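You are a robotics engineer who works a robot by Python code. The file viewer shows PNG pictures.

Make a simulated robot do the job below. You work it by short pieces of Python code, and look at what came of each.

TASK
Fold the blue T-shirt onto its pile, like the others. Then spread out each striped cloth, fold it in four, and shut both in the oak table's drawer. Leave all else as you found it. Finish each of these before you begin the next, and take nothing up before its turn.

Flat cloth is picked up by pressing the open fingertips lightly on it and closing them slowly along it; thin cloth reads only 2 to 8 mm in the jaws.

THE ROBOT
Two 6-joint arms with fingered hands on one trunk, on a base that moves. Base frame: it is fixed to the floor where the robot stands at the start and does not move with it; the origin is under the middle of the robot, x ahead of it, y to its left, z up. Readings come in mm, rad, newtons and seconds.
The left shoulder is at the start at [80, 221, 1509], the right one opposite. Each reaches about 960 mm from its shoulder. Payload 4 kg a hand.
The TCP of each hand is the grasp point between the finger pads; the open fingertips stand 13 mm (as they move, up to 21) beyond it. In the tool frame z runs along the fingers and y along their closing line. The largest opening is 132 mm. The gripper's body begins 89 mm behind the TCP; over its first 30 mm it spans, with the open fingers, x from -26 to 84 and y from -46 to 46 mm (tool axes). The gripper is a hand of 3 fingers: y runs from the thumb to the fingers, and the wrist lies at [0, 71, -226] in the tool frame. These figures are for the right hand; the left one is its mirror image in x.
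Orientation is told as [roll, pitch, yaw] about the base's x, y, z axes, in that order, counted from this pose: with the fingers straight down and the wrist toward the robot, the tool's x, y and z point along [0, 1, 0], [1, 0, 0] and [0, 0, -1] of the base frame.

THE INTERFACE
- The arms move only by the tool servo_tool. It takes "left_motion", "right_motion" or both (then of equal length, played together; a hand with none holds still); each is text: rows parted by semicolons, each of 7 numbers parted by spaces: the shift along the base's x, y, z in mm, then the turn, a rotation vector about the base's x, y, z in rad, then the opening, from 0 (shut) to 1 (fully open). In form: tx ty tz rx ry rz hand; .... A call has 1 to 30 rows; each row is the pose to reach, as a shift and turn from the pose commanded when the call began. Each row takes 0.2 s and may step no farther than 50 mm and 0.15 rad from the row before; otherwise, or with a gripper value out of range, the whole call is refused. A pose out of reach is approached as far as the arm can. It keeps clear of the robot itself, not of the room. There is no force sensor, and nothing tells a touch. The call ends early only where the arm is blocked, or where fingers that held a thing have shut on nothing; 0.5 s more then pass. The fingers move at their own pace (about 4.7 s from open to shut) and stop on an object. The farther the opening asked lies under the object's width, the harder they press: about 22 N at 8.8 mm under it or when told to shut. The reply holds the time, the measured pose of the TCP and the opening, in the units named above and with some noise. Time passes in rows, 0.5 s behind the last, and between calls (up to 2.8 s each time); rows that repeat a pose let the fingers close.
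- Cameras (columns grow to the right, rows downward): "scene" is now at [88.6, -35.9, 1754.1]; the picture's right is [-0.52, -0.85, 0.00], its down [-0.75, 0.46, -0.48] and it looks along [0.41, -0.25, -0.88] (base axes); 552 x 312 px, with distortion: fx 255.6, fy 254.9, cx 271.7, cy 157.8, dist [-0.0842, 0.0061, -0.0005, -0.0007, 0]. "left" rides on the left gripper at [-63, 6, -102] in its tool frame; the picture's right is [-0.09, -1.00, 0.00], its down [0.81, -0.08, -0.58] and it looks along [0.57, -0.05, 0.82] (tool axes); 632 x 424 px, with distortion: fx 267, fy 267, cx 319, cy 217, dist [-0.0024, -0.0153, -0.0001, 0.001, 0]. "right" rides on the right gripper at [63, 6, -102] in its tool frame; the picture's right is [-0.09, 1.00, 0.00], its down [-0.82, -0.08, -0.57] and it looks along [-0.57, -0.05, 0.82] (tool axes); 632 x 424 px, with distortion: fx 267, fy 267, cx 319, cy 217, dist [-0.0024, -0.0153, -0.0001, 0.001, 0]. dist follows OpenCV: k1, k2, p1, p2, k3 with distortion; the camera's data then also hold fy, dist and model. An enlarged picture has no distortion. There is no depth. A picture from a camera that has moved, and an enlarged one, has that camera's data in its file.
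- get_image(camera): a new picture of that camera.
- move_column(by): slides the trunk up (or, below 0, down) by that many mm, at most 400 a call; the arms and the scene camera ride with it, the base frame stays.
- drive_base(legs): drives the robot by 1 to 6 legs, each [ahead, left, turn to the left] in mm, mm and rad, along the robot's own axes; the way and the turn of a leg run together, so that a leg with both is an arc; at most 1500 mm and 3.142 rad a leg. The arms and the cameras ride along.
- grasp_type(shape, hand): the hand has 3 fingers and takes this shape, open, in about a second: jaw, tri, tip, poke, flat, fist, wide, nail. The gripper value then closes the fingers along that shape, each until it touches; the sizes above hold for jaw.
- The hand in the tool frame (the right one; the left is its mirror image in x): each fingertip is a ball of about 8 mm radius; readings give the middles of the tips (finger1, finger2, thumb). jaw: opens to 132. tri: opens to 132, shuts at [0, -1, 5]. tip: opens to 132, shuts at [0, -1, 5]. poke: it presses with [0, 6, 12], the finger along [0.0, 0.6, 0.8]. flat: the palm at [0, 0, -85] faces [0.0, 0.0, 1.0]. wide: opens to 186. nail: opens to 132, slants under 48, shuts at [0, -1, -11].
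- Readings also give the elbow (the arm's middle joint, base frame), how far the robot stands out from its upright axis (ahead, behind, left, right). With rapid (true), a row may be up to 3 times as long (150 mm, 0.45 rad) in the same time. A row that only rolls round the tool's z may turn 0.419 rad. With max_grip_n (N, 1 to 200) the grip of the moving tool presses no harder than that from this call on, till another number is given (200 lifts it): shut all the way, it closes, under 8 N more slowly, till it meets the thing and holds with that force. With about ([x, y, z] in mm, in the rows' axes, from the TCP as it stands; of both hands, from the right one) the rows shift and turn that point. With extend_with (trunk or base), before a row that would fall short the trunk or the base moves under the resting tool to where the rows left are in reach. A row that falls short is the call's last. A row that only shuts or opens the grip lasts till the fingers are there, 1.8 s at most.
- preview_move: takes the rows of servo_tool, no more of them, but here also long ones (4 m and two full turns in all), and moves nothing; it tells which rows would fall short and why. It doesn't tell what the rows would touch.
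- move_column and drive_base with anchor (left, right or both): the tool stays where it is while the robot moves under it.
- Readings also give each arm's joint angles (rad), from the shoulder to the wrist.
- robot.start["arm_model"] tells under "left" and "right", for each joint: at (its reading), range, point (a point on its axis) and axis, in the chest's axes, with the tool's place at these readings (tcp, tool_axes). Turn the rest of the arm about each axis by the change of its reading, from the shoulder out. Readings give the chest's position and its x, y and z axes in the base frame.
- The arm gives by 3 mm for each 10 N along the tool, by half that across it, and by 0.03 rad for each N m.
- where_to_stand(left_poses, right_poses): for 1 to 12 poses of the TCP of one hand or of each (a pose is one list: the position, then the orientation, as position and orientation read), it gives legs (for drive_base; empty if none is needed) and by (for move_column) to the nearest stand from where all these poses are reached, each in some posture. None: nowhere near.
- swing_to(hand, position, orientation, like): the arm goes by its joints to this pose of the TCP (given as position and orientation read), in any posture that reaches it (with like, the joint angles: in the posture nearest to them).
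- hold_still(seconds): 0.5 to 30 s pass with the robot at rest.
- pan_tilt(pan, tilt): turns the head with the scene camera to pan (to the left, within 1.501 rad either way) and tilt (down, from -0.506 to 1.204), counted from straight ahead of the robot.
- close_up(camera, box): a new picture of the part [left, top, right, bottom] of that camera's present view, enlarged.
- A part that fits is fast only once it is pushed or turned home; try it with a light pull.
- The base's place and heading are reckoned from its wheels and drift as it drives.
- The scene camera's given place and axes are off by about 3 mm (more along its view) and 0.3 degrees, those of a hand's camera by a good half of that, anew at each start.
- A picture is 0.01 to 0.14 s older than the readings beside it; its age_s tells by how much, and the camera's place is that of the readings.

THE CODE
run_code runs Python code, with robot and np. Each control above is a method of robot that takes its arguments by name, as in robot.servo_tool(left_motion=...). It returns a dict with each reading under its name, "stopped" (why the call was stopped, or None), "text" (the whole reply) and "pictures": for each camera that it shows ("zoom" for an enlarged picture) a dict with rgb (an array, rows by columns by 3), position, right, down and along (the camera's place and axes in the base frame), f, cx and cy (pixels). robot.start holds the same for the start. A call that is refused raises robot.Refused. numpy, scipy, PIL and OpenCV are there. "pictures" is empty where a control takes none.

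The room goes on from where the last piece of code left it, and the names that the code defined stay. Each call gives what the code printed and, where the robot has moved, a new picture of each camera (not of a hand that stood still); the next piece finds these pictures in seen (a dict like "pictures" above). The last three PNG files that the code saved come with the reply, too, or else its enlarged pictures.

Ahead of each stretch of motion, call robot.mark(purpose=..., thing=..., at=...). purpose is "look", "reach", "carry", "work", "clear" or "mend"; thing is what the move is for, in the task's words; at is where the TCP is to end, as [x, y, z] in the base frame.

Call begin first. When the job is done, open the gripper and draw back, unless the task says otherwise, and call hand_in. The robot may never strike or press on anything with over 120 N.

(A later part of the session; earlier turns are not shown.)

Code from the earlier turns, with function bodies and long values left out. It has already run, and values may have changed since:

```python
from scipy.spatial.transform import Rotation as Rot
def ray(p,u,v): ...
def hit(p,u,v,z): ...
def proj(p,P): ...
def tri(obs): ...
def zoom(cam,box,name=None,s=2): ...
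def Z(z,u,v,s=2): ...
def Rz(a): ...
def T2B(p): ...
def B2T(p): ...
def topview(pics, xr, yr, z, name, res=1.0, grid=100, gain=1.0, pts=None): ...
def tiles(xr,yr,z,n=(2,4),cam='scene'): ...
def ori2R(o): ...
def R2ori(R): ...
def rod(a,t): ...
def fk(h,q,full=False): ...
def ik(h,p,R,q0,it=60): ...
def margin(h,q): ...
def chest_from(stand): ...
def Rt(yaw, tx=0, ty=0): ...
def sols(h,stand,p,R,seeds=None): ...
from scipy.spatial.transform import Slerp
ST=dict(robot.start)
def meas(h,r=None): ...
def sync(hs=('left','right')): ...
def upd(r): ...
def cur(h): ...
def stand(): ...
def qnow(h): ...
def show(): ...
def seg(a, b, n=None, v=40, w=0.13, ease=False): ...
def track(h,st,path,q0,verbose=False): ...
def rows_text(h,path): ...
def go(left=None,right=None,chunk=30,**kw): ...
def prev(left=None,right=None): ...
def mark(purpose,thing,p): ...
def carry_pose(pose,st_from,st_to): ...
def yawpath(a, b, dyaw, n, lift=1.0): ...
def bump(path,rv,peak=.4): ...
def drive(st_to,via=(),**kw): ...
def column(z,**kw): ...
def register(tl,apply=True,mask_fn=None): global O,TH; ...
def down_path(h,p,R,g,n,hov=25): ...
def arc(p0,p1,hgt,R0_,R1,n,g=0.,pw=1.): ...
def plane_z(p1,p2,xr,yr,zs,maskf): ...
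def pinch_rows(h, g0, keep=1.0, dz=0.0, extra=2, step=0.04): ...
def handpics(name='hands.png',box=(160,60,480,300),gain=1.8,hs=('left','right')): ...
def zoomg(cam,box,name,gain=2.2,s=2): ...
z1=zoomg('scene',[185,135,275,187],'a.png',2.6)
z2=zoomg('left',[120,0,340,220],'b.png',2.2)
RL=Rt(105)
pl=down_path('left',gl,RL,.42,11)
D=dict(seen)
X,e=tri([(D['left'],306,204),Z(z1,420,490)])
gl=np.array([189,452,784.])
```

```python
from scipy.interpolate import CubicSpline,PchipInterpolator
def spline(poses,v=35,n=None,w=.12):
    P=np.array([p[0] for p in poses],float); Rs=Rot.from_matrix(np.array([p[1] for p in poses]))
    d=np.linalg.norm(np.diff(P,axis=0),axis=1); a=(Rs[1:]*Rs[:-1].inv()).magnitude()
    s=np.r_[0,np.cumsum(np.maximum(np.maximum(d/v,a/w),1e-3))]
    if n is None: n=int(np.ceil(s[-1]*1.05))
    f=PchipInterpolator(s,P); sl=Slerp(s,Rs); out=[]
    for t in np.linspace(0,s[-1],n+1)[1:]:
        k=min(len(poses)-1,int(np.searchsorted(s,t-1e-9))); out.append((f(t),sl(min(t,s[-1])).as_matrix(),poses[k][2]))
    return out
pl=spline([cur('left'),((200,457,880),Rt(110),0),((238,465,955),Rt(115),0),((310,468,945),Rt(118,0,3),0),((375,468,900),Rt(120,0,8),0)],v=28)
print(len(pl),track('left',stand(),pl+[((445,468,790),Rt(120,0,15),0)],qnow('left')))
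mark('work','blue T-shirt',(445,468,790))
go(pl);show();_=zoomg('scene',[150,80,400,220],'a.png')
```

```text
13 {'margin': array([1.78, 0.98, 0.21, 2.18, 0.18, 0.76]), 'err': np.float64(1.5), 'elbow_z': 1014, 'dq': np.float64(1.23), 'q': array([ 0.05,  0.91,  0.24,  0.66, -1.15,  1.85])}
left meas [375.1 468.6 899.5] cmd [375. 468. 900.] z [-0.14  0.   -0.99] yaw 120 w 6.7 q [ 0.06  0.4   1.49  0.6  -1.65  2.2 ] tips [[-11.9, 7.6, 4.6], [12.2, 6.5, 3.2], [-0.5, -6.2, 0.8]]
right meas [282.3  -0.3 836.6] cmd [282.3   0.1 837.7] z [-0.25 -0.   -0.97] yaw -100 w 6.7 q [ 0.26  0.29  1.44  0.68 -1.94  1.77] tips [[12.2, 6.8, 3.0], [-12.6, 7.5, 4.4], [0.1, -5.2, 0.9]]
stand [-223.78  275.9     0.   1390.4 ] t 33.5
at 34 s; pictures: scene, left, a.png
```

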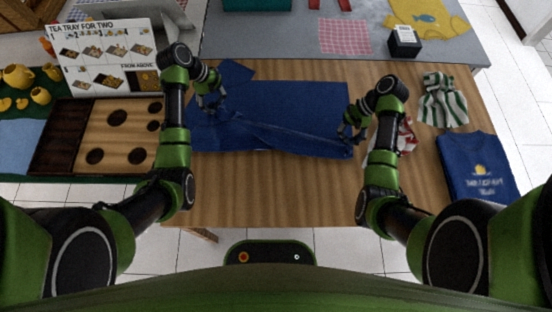

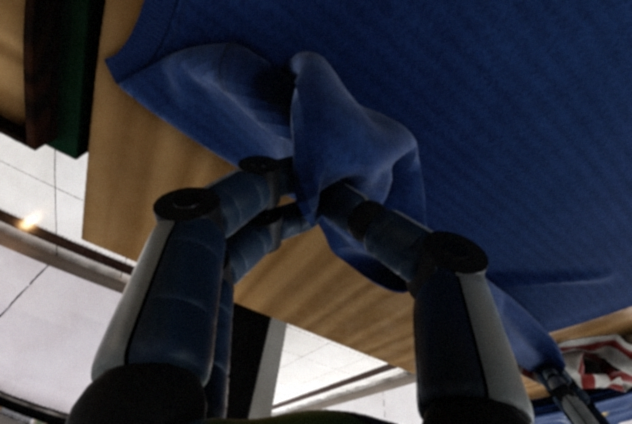

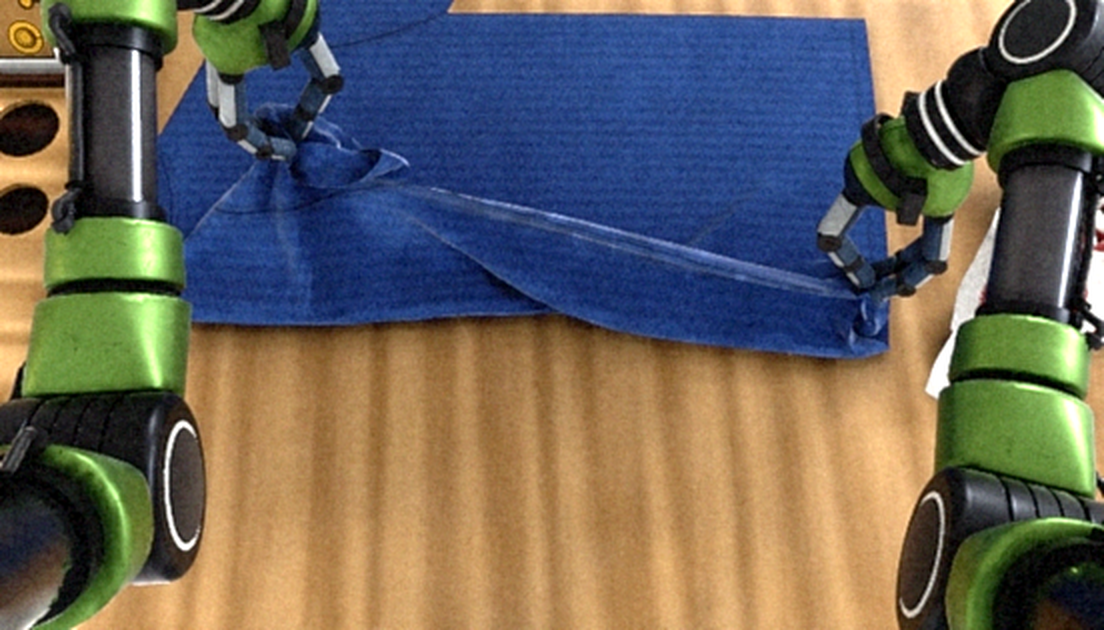

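```python
H=762.
def look(name='top.png',xr=(-20,760),yr=(-150,700),z=None,res=.7,gain=2.0,n=(2,3),grid=50,pts=None):
    z=H+4 if z is None else z
    t=tiles(xr,yr,z,n); topview(t,xr,yr,z,name,res=res,grid=grid,gain=gain,pts=pts); return t
t=look(xr=(100,760)); _=zoomg('left',[90,20,450,300],'b.png',2.4)
```

```text
at 34 s; pictures: top.png, b.png
```

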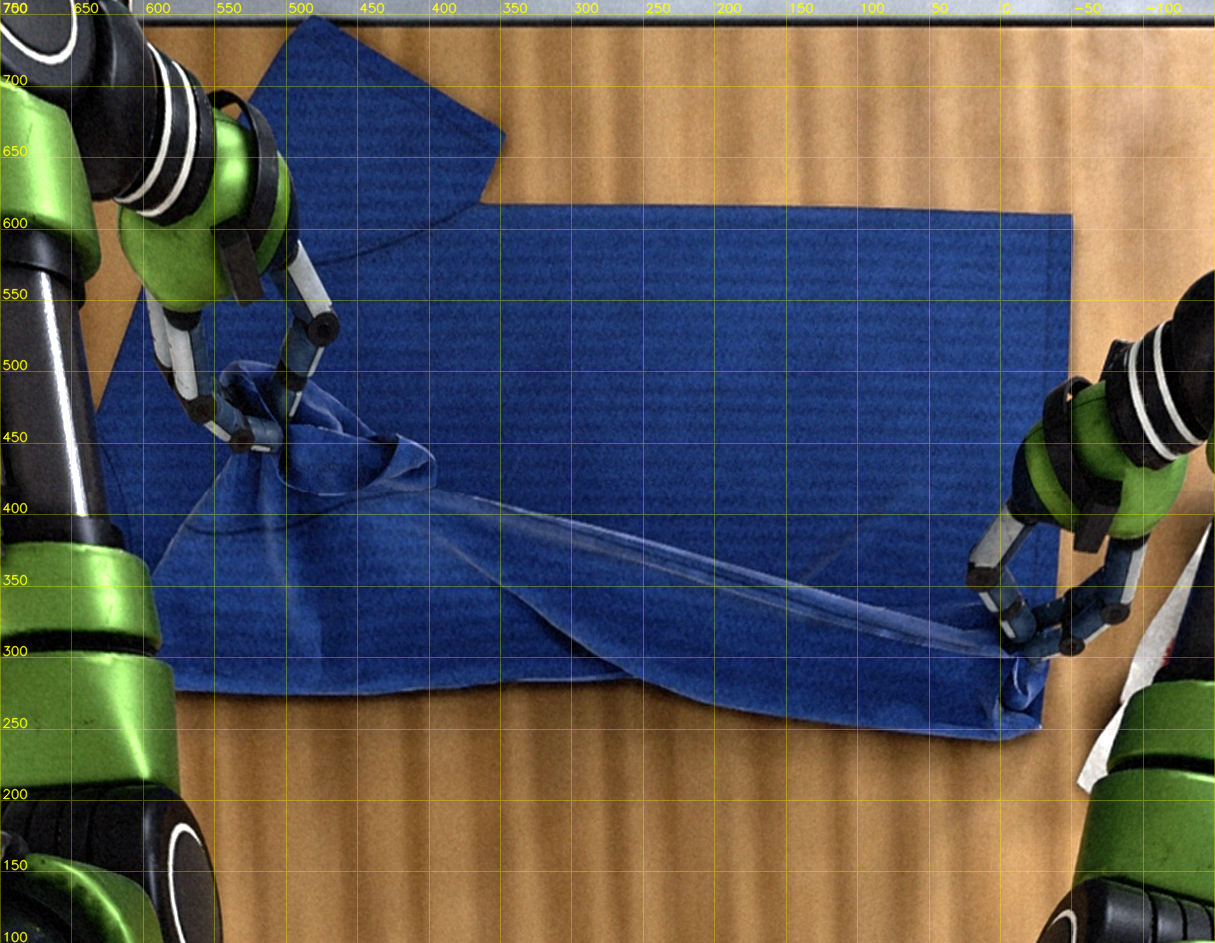

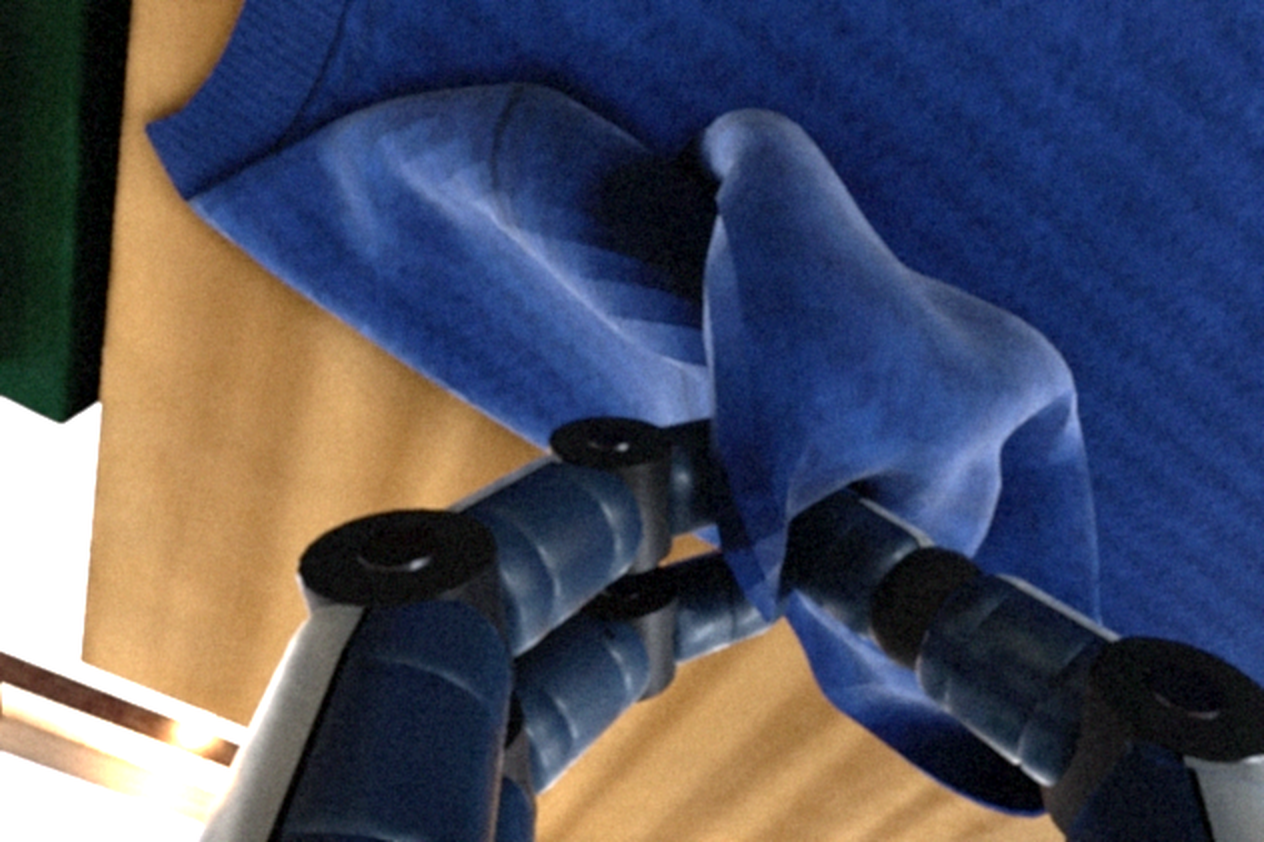

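```python
pl=spline([cur('left'),((325,467,922),Rt(115,0,4),0),((275,465,925),Rt(110),0),((205,464,862),Rt(105),0)],n=12)
pr=spline([cur('right'),((262,-3,848),Rt(-100,0,8),0),((238,-6,848),Rt(-100,0,3),0),((198,-9,815),Rt(-100),0)],n=12)
print(track('right',stand(),pr,qnow('right')))
mark('mend','blue T-shirt',(205,464,862))
go(pl,pr);show();t=look(xr=(50,760))
```

```text
{'margin': array([1.48, 1.09, 0.74, 2.14, 0.06, 1.25]), 'err': np.float64(0.0), 'elbow_z': 1014, 'dq': np.float64(0.06), 'q': array([ 0.39, -0.06,  1.82,  0.71, -1.85,  1.53])}
left meas [205.1 464.7 861.7] cmd [205. 464. 862.] z [-0.  0. -1.] yaw 105 w 6.7 q [ 0.1  -0.1   2.    0.69 -1.73  1.9 ] tips [[-11.9, 7.6, 4.6], [12.2, 6.5, 3.2], [-0.5, -6.2, 0.8]]
right meas [198.   -9.2 813.7] cmd [198.  -9. 815.] z [-0.  0. -1.] yaw -100 w 6.7 q [ 0.39 -0.06  1.82  0.72 -1.85  1.53] tips [[12.2, 6.8, 3.0], [-12.6, 7.5, 4.4], [0.1, -5.2, 0.9]]
stand [-225.75  276.02    0.   1390.4 ] t 37.3
at 37 s; pictures: scene, right, left, top.png
```

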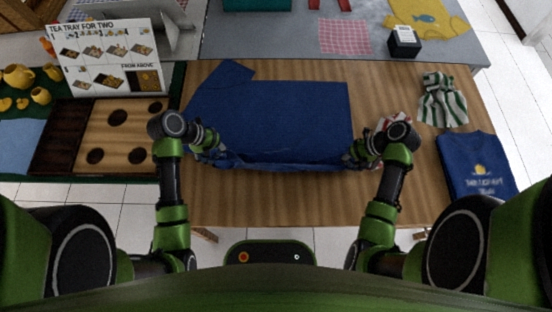

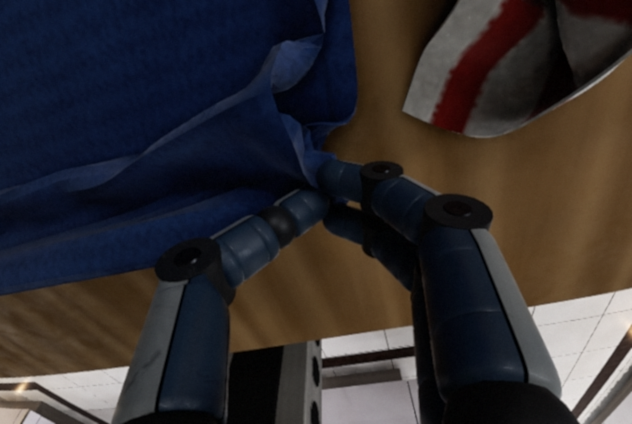

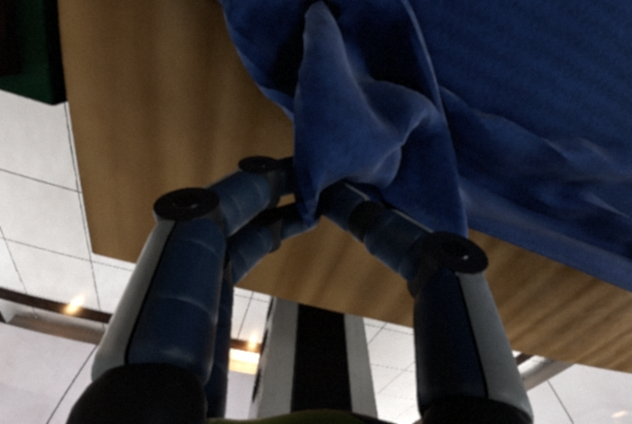

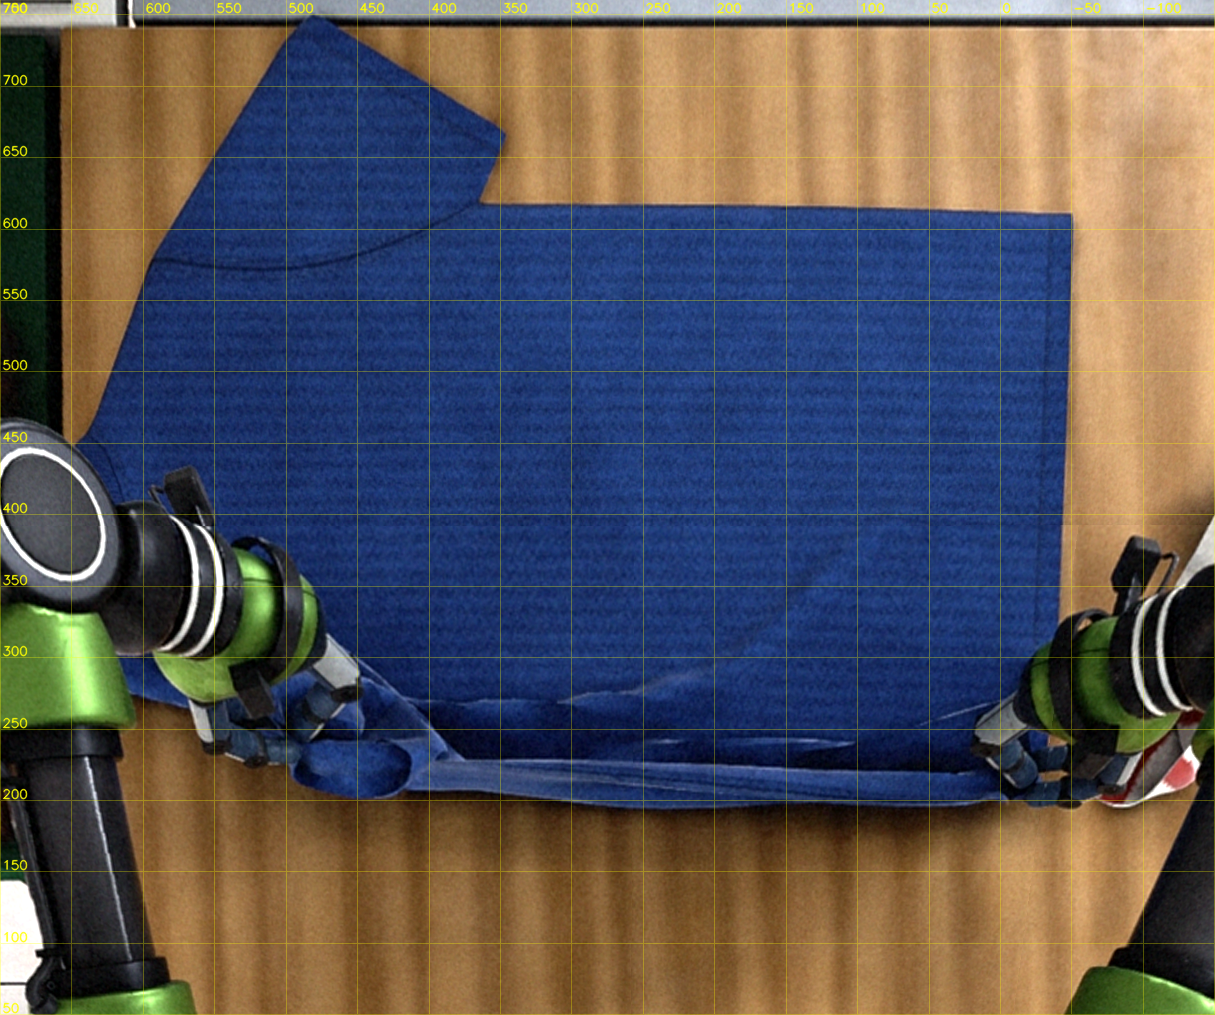

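```python
pl=spline([cur('left'),((165,463,838),Rt(105),0),((125,462,805),Rt(105),0)],n=6)
pr=spline([cur('right'),((172,-13,805),Rt(-100),0),((152,-15,790),Rt(-100),0)],n=6)
mark('mend','blue T-shirt',(125,462,805))
go(pl,pr);show();t=look(xr=(0,760))
```

```text
left meas [125.3 462.8 804.5] cmd [125. 462. 805.] z [-0.  0. -1.] yaw 105 w 6.7 q [ 0.13 -0.33  2.04  0.69 -1.59  1.76] tips [[-11.9, 7.6, 4.6], [12.2, 6.5, 3.2], [-0.5, -6.2, 0.8]]
right meas [151.1 -15.  789. ] cmd [152. -15. 790.] z [-0.  0. -1.] yaw -100 w 6.7 q [ 0.46 -0.17  1.85  0.7  -1.84  1.43] tips [[12.2, 6.8, 3.0], [-12.6, 7.5, 4.4], [0.1, -5.2, 0.9]]
stand [-226.69  275.98    0.   1390.4 ] t 39.0
at 39 s; pictures: scene, right, left, top.png
```

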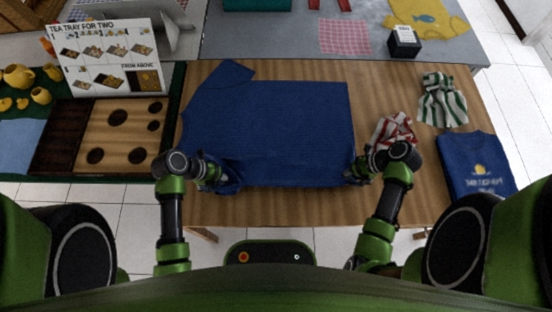

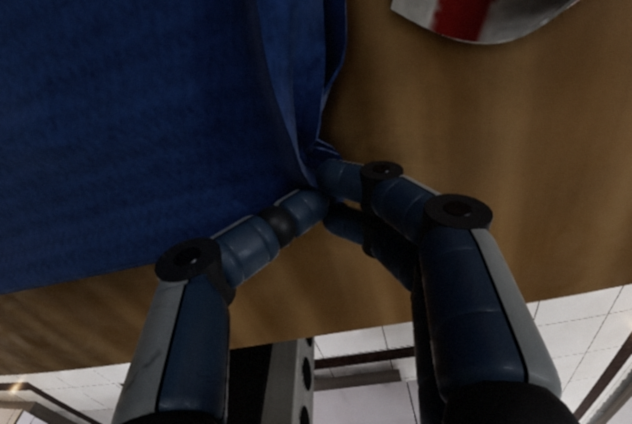

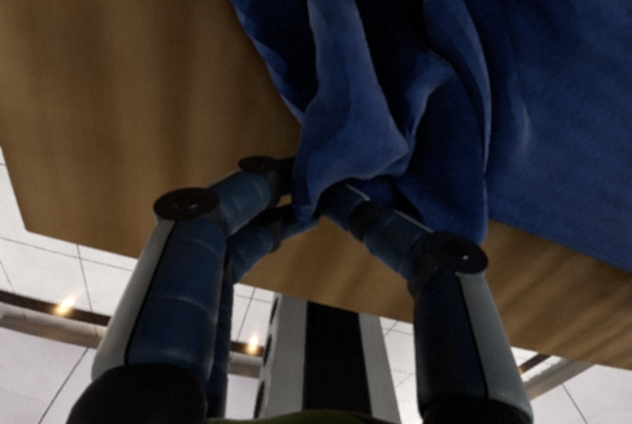

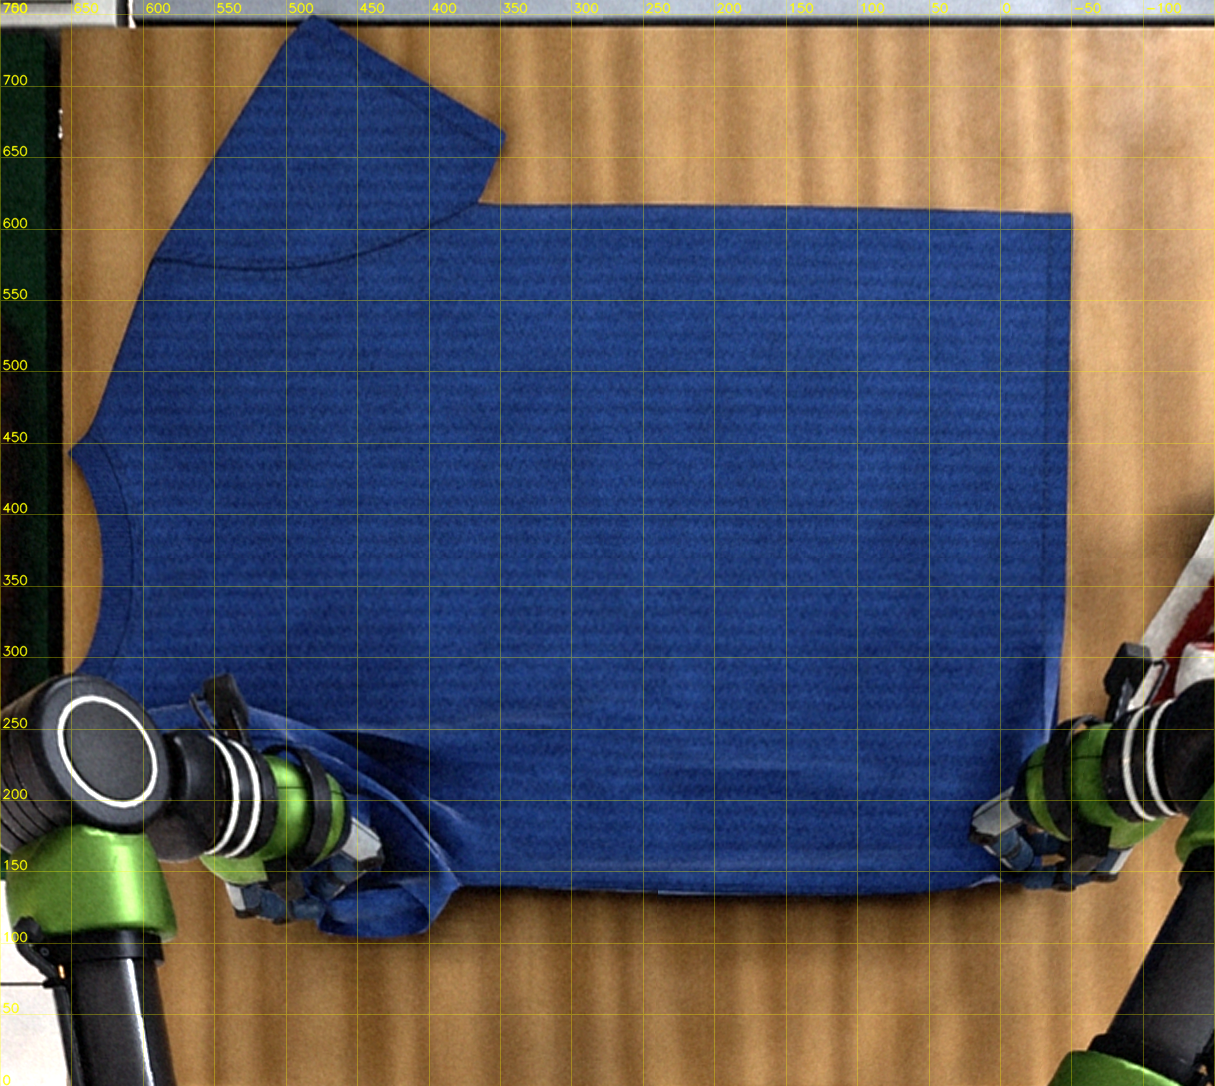

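```python
_=zoomg('left',[200,0,520,260],'b.png',2.6);_=zoomg('scene',[175,140,265,200],'a.png',2.6)
```

```text
at 40 s; pictures: b.png, a.png
```

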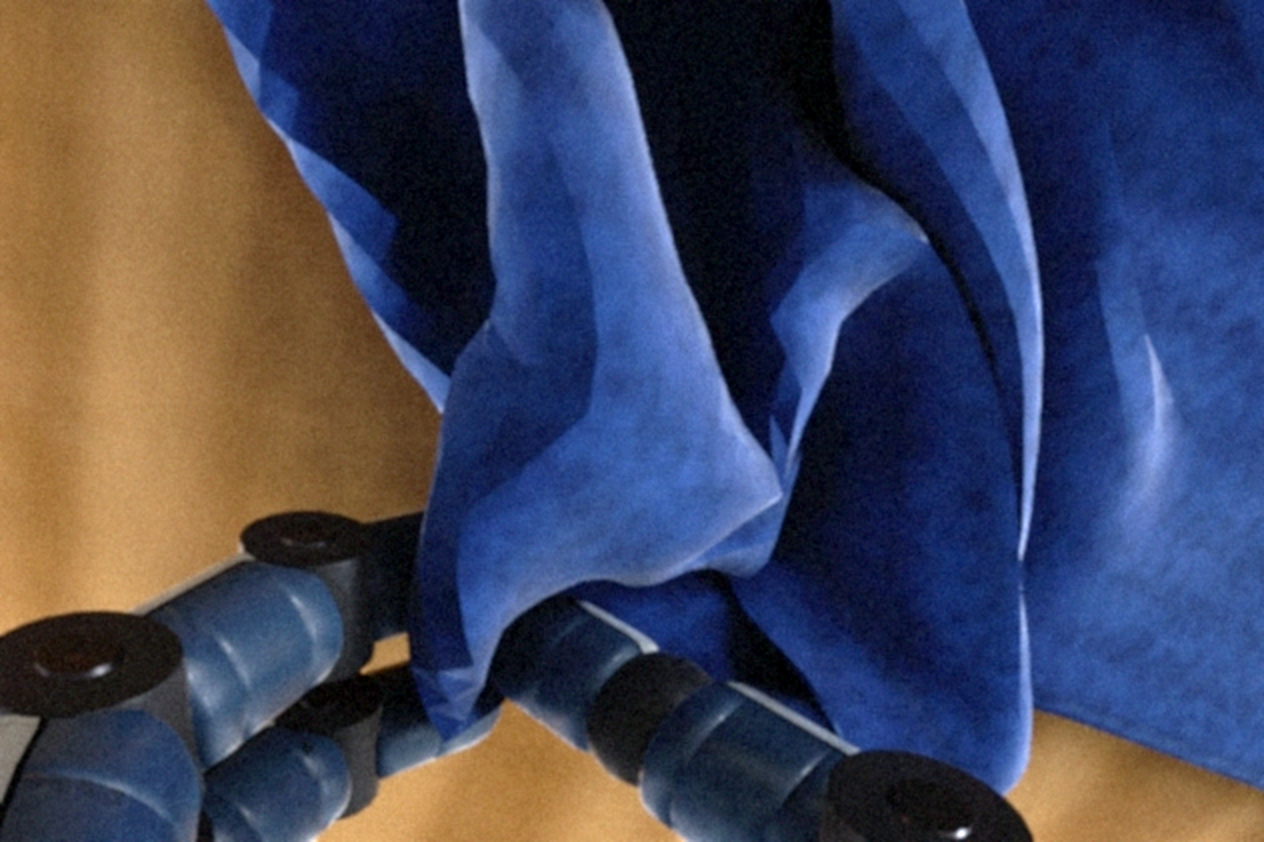

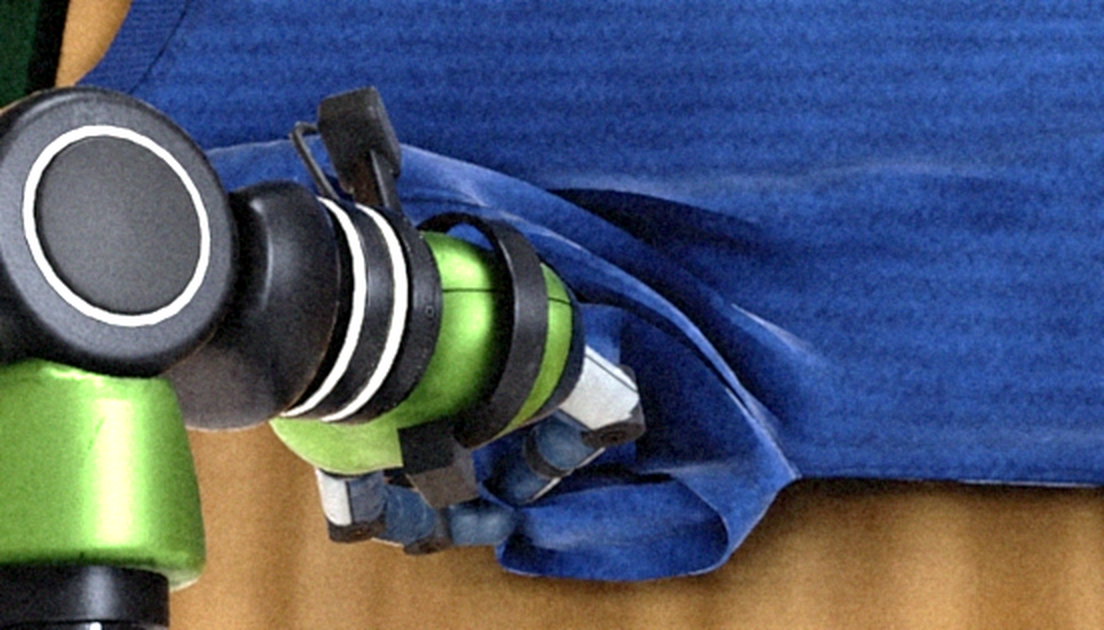

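```python
mark('mend','blue T-shirt',(112,462,788))
a=(np.array([112,462,788.]),Rt(105),0)
go(seg(cur('left'),a,2)+[(a[0],a[1],.22)]*5);show()
z4=zoomg('left',[200,40,520,280],'b.png',2.6);z5=zoomg('scene',[175,140,265,200],'a.png',2.6)
```

```text
left meas [112.1 462.2 787.9] cmd [112. 462. 788.] z [-0.  0. -1.] yaw 105 w 30.3 q [ 0.13 -0.37  2.01  0.69 -1.55  1.72] tips [[-12.0, 23.7, 4.7], [12.1, 23.2, 5.2], [0.3, -23.7, 3.9]]
right meas [151.4 -15.1 789.1] cmd [152. -15. 790.] z [-0.  0. -1.] yaw -100 w 6.7 q [ 0.46 -0.17  1.85  0.7  -1.84  1.43] tips [[12.2, 6.8, 3.0], [-12.6, 7.5, 4.4], [0.1, -5.2, 0.9]]
stand [-226.47  275.96    0.   1390.4 ] t 41.8
at 42 s; pictures: scene, left, b.png, a.png
```

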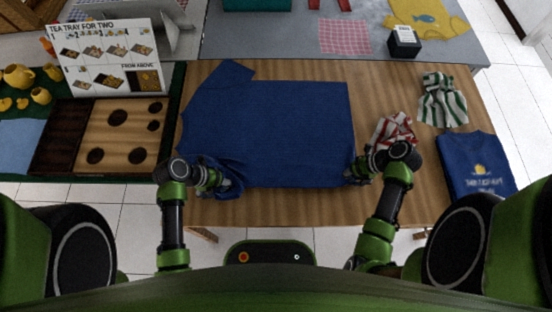

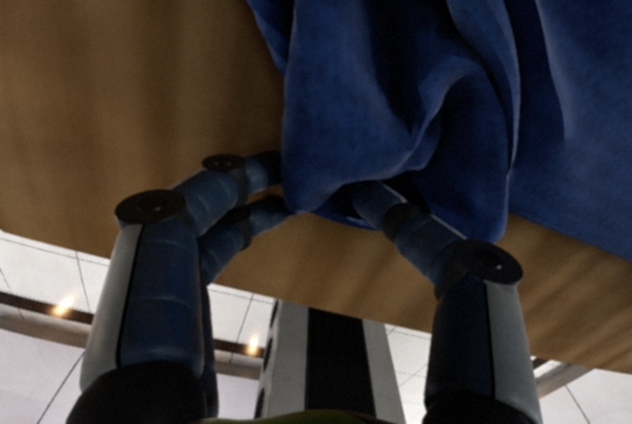

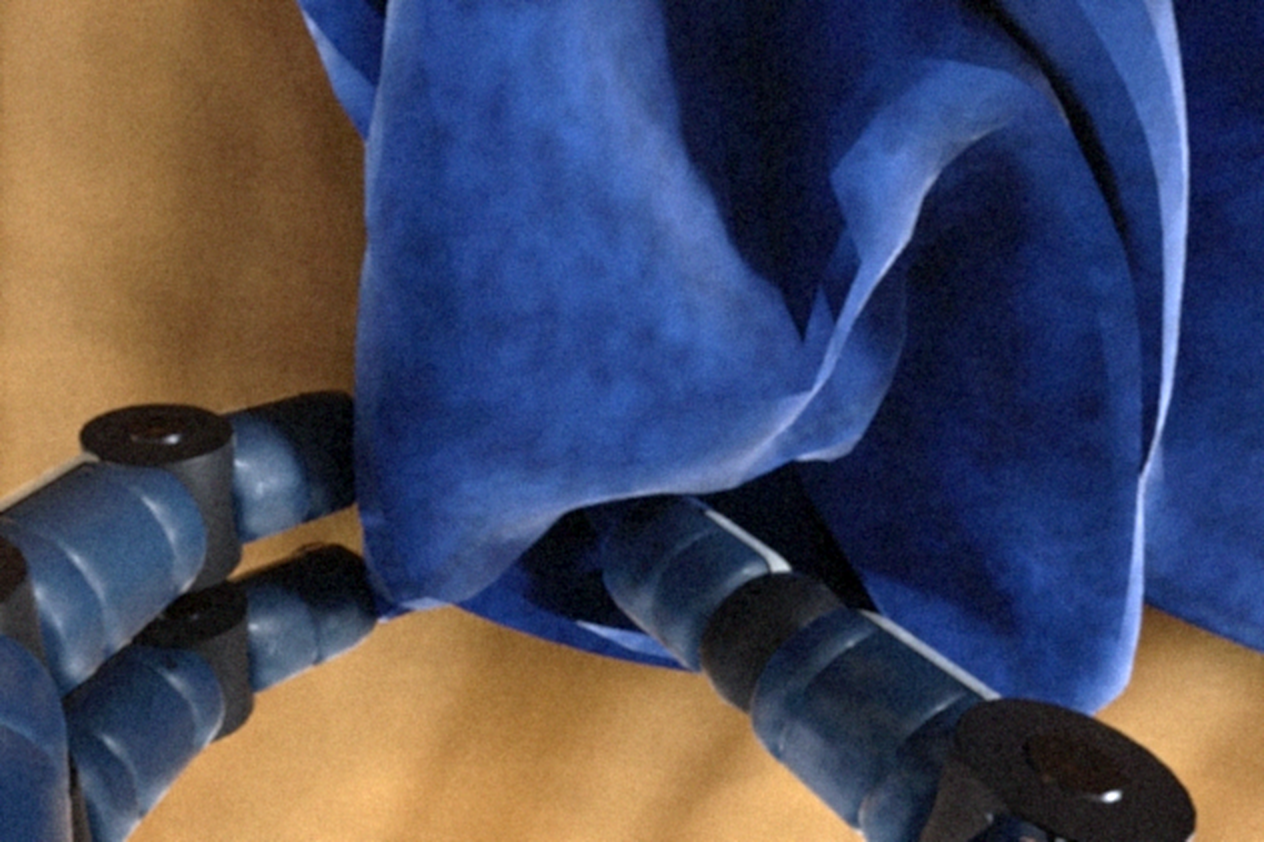

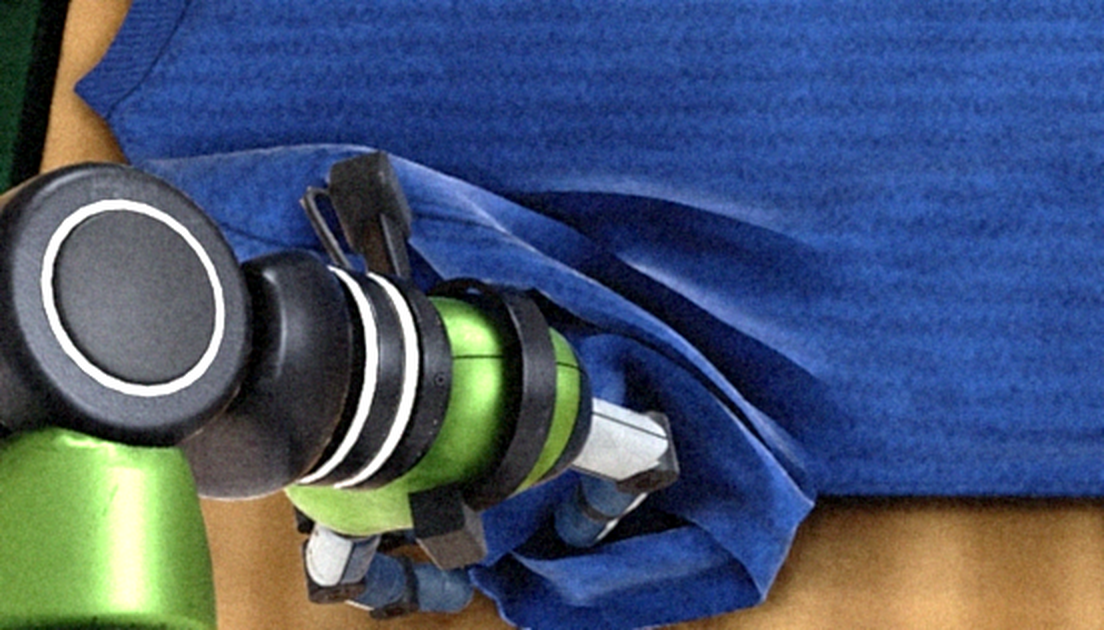

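```python
mark('mend','blue T-shirt',(60,468,815))
a=(np.array([112,464,796.]),Rt(105),.22)
go([a]);go(pinch_rows('left',.22,-.3,0,extra=3))
print(ST['left_grip_width'])
go(spline([cur('left'),((98,467,812),Rt(105),0),((65,468,815),Rt(105),0)],n=4));show()
z4=zoomg('left',[160,0,560,300],'b.png',2.6);z5=zoomg('scene',[165,140,275,215],'a.png',2.6)
```

```text
5.9
left meas [ 64.6 468.7 814.8] cmd [ 65. 468. 815.] z [-0.  0. -1.] yaw 105 w 4.8 q [ 0.2  -0.5   2.17  0.69 -1.61  1.69] tips [[-12.4, 7.8, 4.6], [12.3, 7.1, 3.7], [-0.4, -4.7, 0.9]]
right meas [151.4 -15.1 789.1] cmd [152. -15. 790.] z [-0.  0. -1.] yaw -100 w 6.7 q [ 0.46 -0.17  1.85  0.7  -1.84  1.43] tips [[12.2, 6.8, 3.0], [-12.6, 7.5, 4.4], [0.1, -5.2, 0.9]]
stand [-226.47  275.96    0.   1390.4 ] t 47.1
at 47 s; pictures: scene, left, b.png, a.png
```

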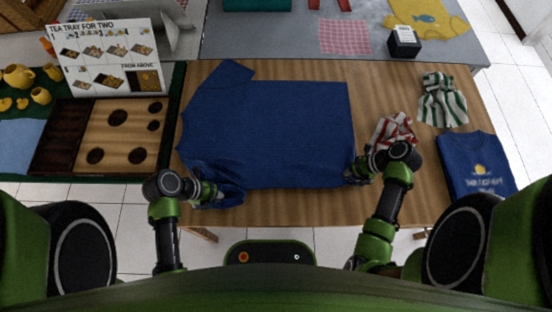

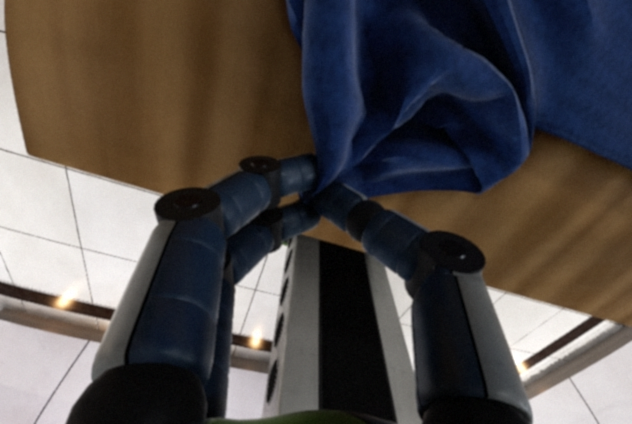

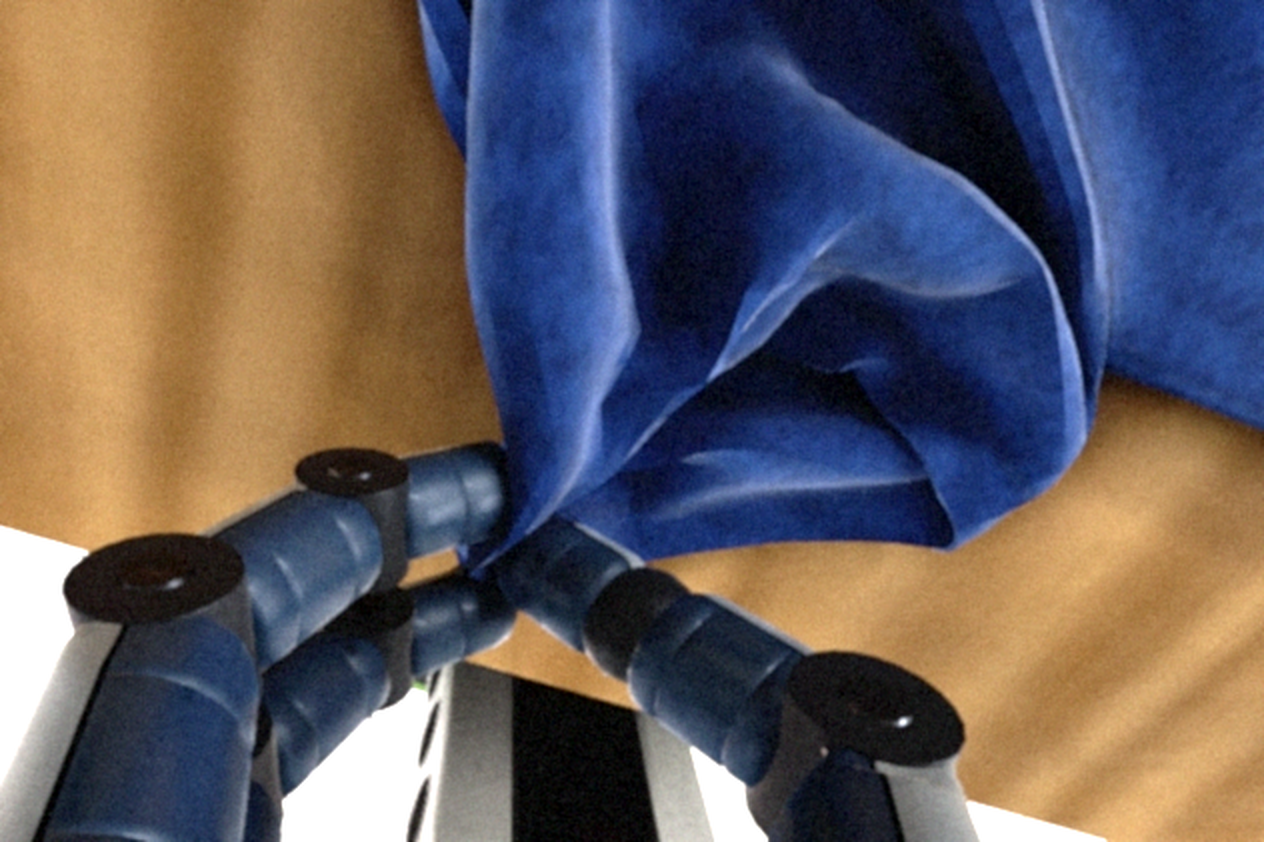

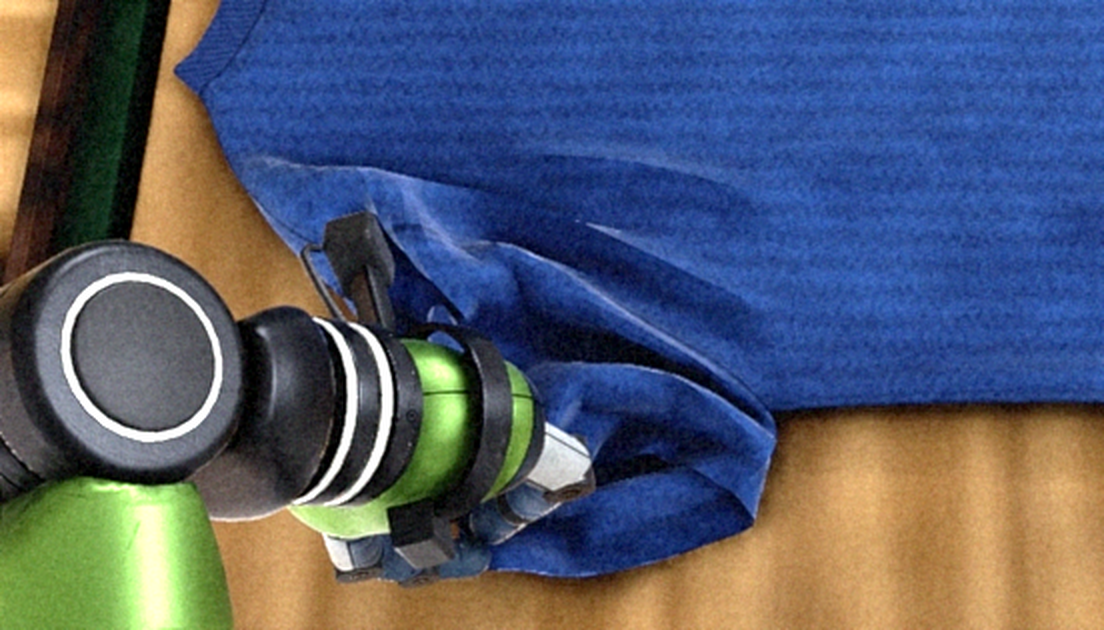

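```python
pl=spline([cur('left'),((35,470,815),Rt(110),0),((5,472,812),Rt(115),0)],n=5)
print(track('left',stand(),pl,qnow('left')))
mark('mend','blue T-shirt',(5,472,812))
go(pl);show();t=look(xr=(-60,760));z4=zoomg('left',[160,0,560,300],'b.png',2.6)
```

```text
{'margin': array([1.57, 0.45, 0.31, 2.17, 0.43, 1.31]), 'err': np.float64(0.0), 'elbow_z': 1049, 'dq': np.float64(0.04), 'q': array([ 0.3 , -0.7 ,  2.26,  0.69, -1.48,  1.67])}
SHORT ['left'] time: 48.0
left_position: [882.7, 391.4, 815.1]
left_orientation: [0.004, -0.003, 1.51]
left_grip_width: 4.8
left_shape: jaw
left_fingertips: [[-12.4, 7.8, 4.6], [12.3, 7.1, 3.7], [-0.4, -4.7, 0.9]]
left_joint angles: [0.218, -0.543, 0.0, 2.199, 0.691, -1.588, 1.688]
left_elbow: [546.0, 509.0, 1050.0]
left hand out of reach, approached as far as the arm can: row 2 (row 2: the arm would meet the robot's body; short by 11.0 mm and 0.035 rad)
right_position: [806.8, -97.7, 789.1]
right_orientation: [-0.002, 0.004, -2.105]
right_grip_width: 6.7
right_shape: jaw
right_fingertips: [[12.2, 6.8, 3.0], [-12.6, 7.5, 4.4], [0.1, -5.2, 0.9]]
right_joint angles: [0.457, -0.168, 0.0, 1.852, 0.698, -1.838, 1.428]
right_elbow: [534.0, 92.0, 1014.0]
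left joints allow a turn about the tool's z of: [0.524, -1.047]
trunk travel left (down, up): [-643.0, 197.0]
robot x, y, heading: [556.9, 305.4, -0.356]
stands out: [470.0, 290.0, 320.0, 420.0]
chest position: [555.0, 307.5, 1390.4]
chest axes: [[0.9366, -0.3503, -0.0009], [0.3503, 0.9366, 0.0002], [0.0008, -0.0005, 1.0]]
head pan, tilt: [0.0, 1.15]
left meas [ 50.9 469.5 815.1] cmd [  5. 472. 812.] z [-0.  0. -1.] yaw 107 w 4.8 q [ 0.22 -0.54  2.2   0.69 -1.59  1.69] tips [[-12.4, 7.8, 4.6], [12.3, 7.1, 3.7], [-0.4, -4.7, 0.9]]
right meas [151.3 -15.1 789.1] cmd [152. -15. 790.] z [-0.  0. -1.] yaw -100 w 6.7 q [ 0.46 -0.17  1.85  0.7  -1.84  1.43] tips [[12.2, 6.8, 3.0], [-12.6, 7.5, 4.4], [0.1, -5.2, 0.9]]
stand [-226.6   276.02    0.   1390.4 ] t 48.0
at 48 s; pictures: scene, left, top.png, b.png
```

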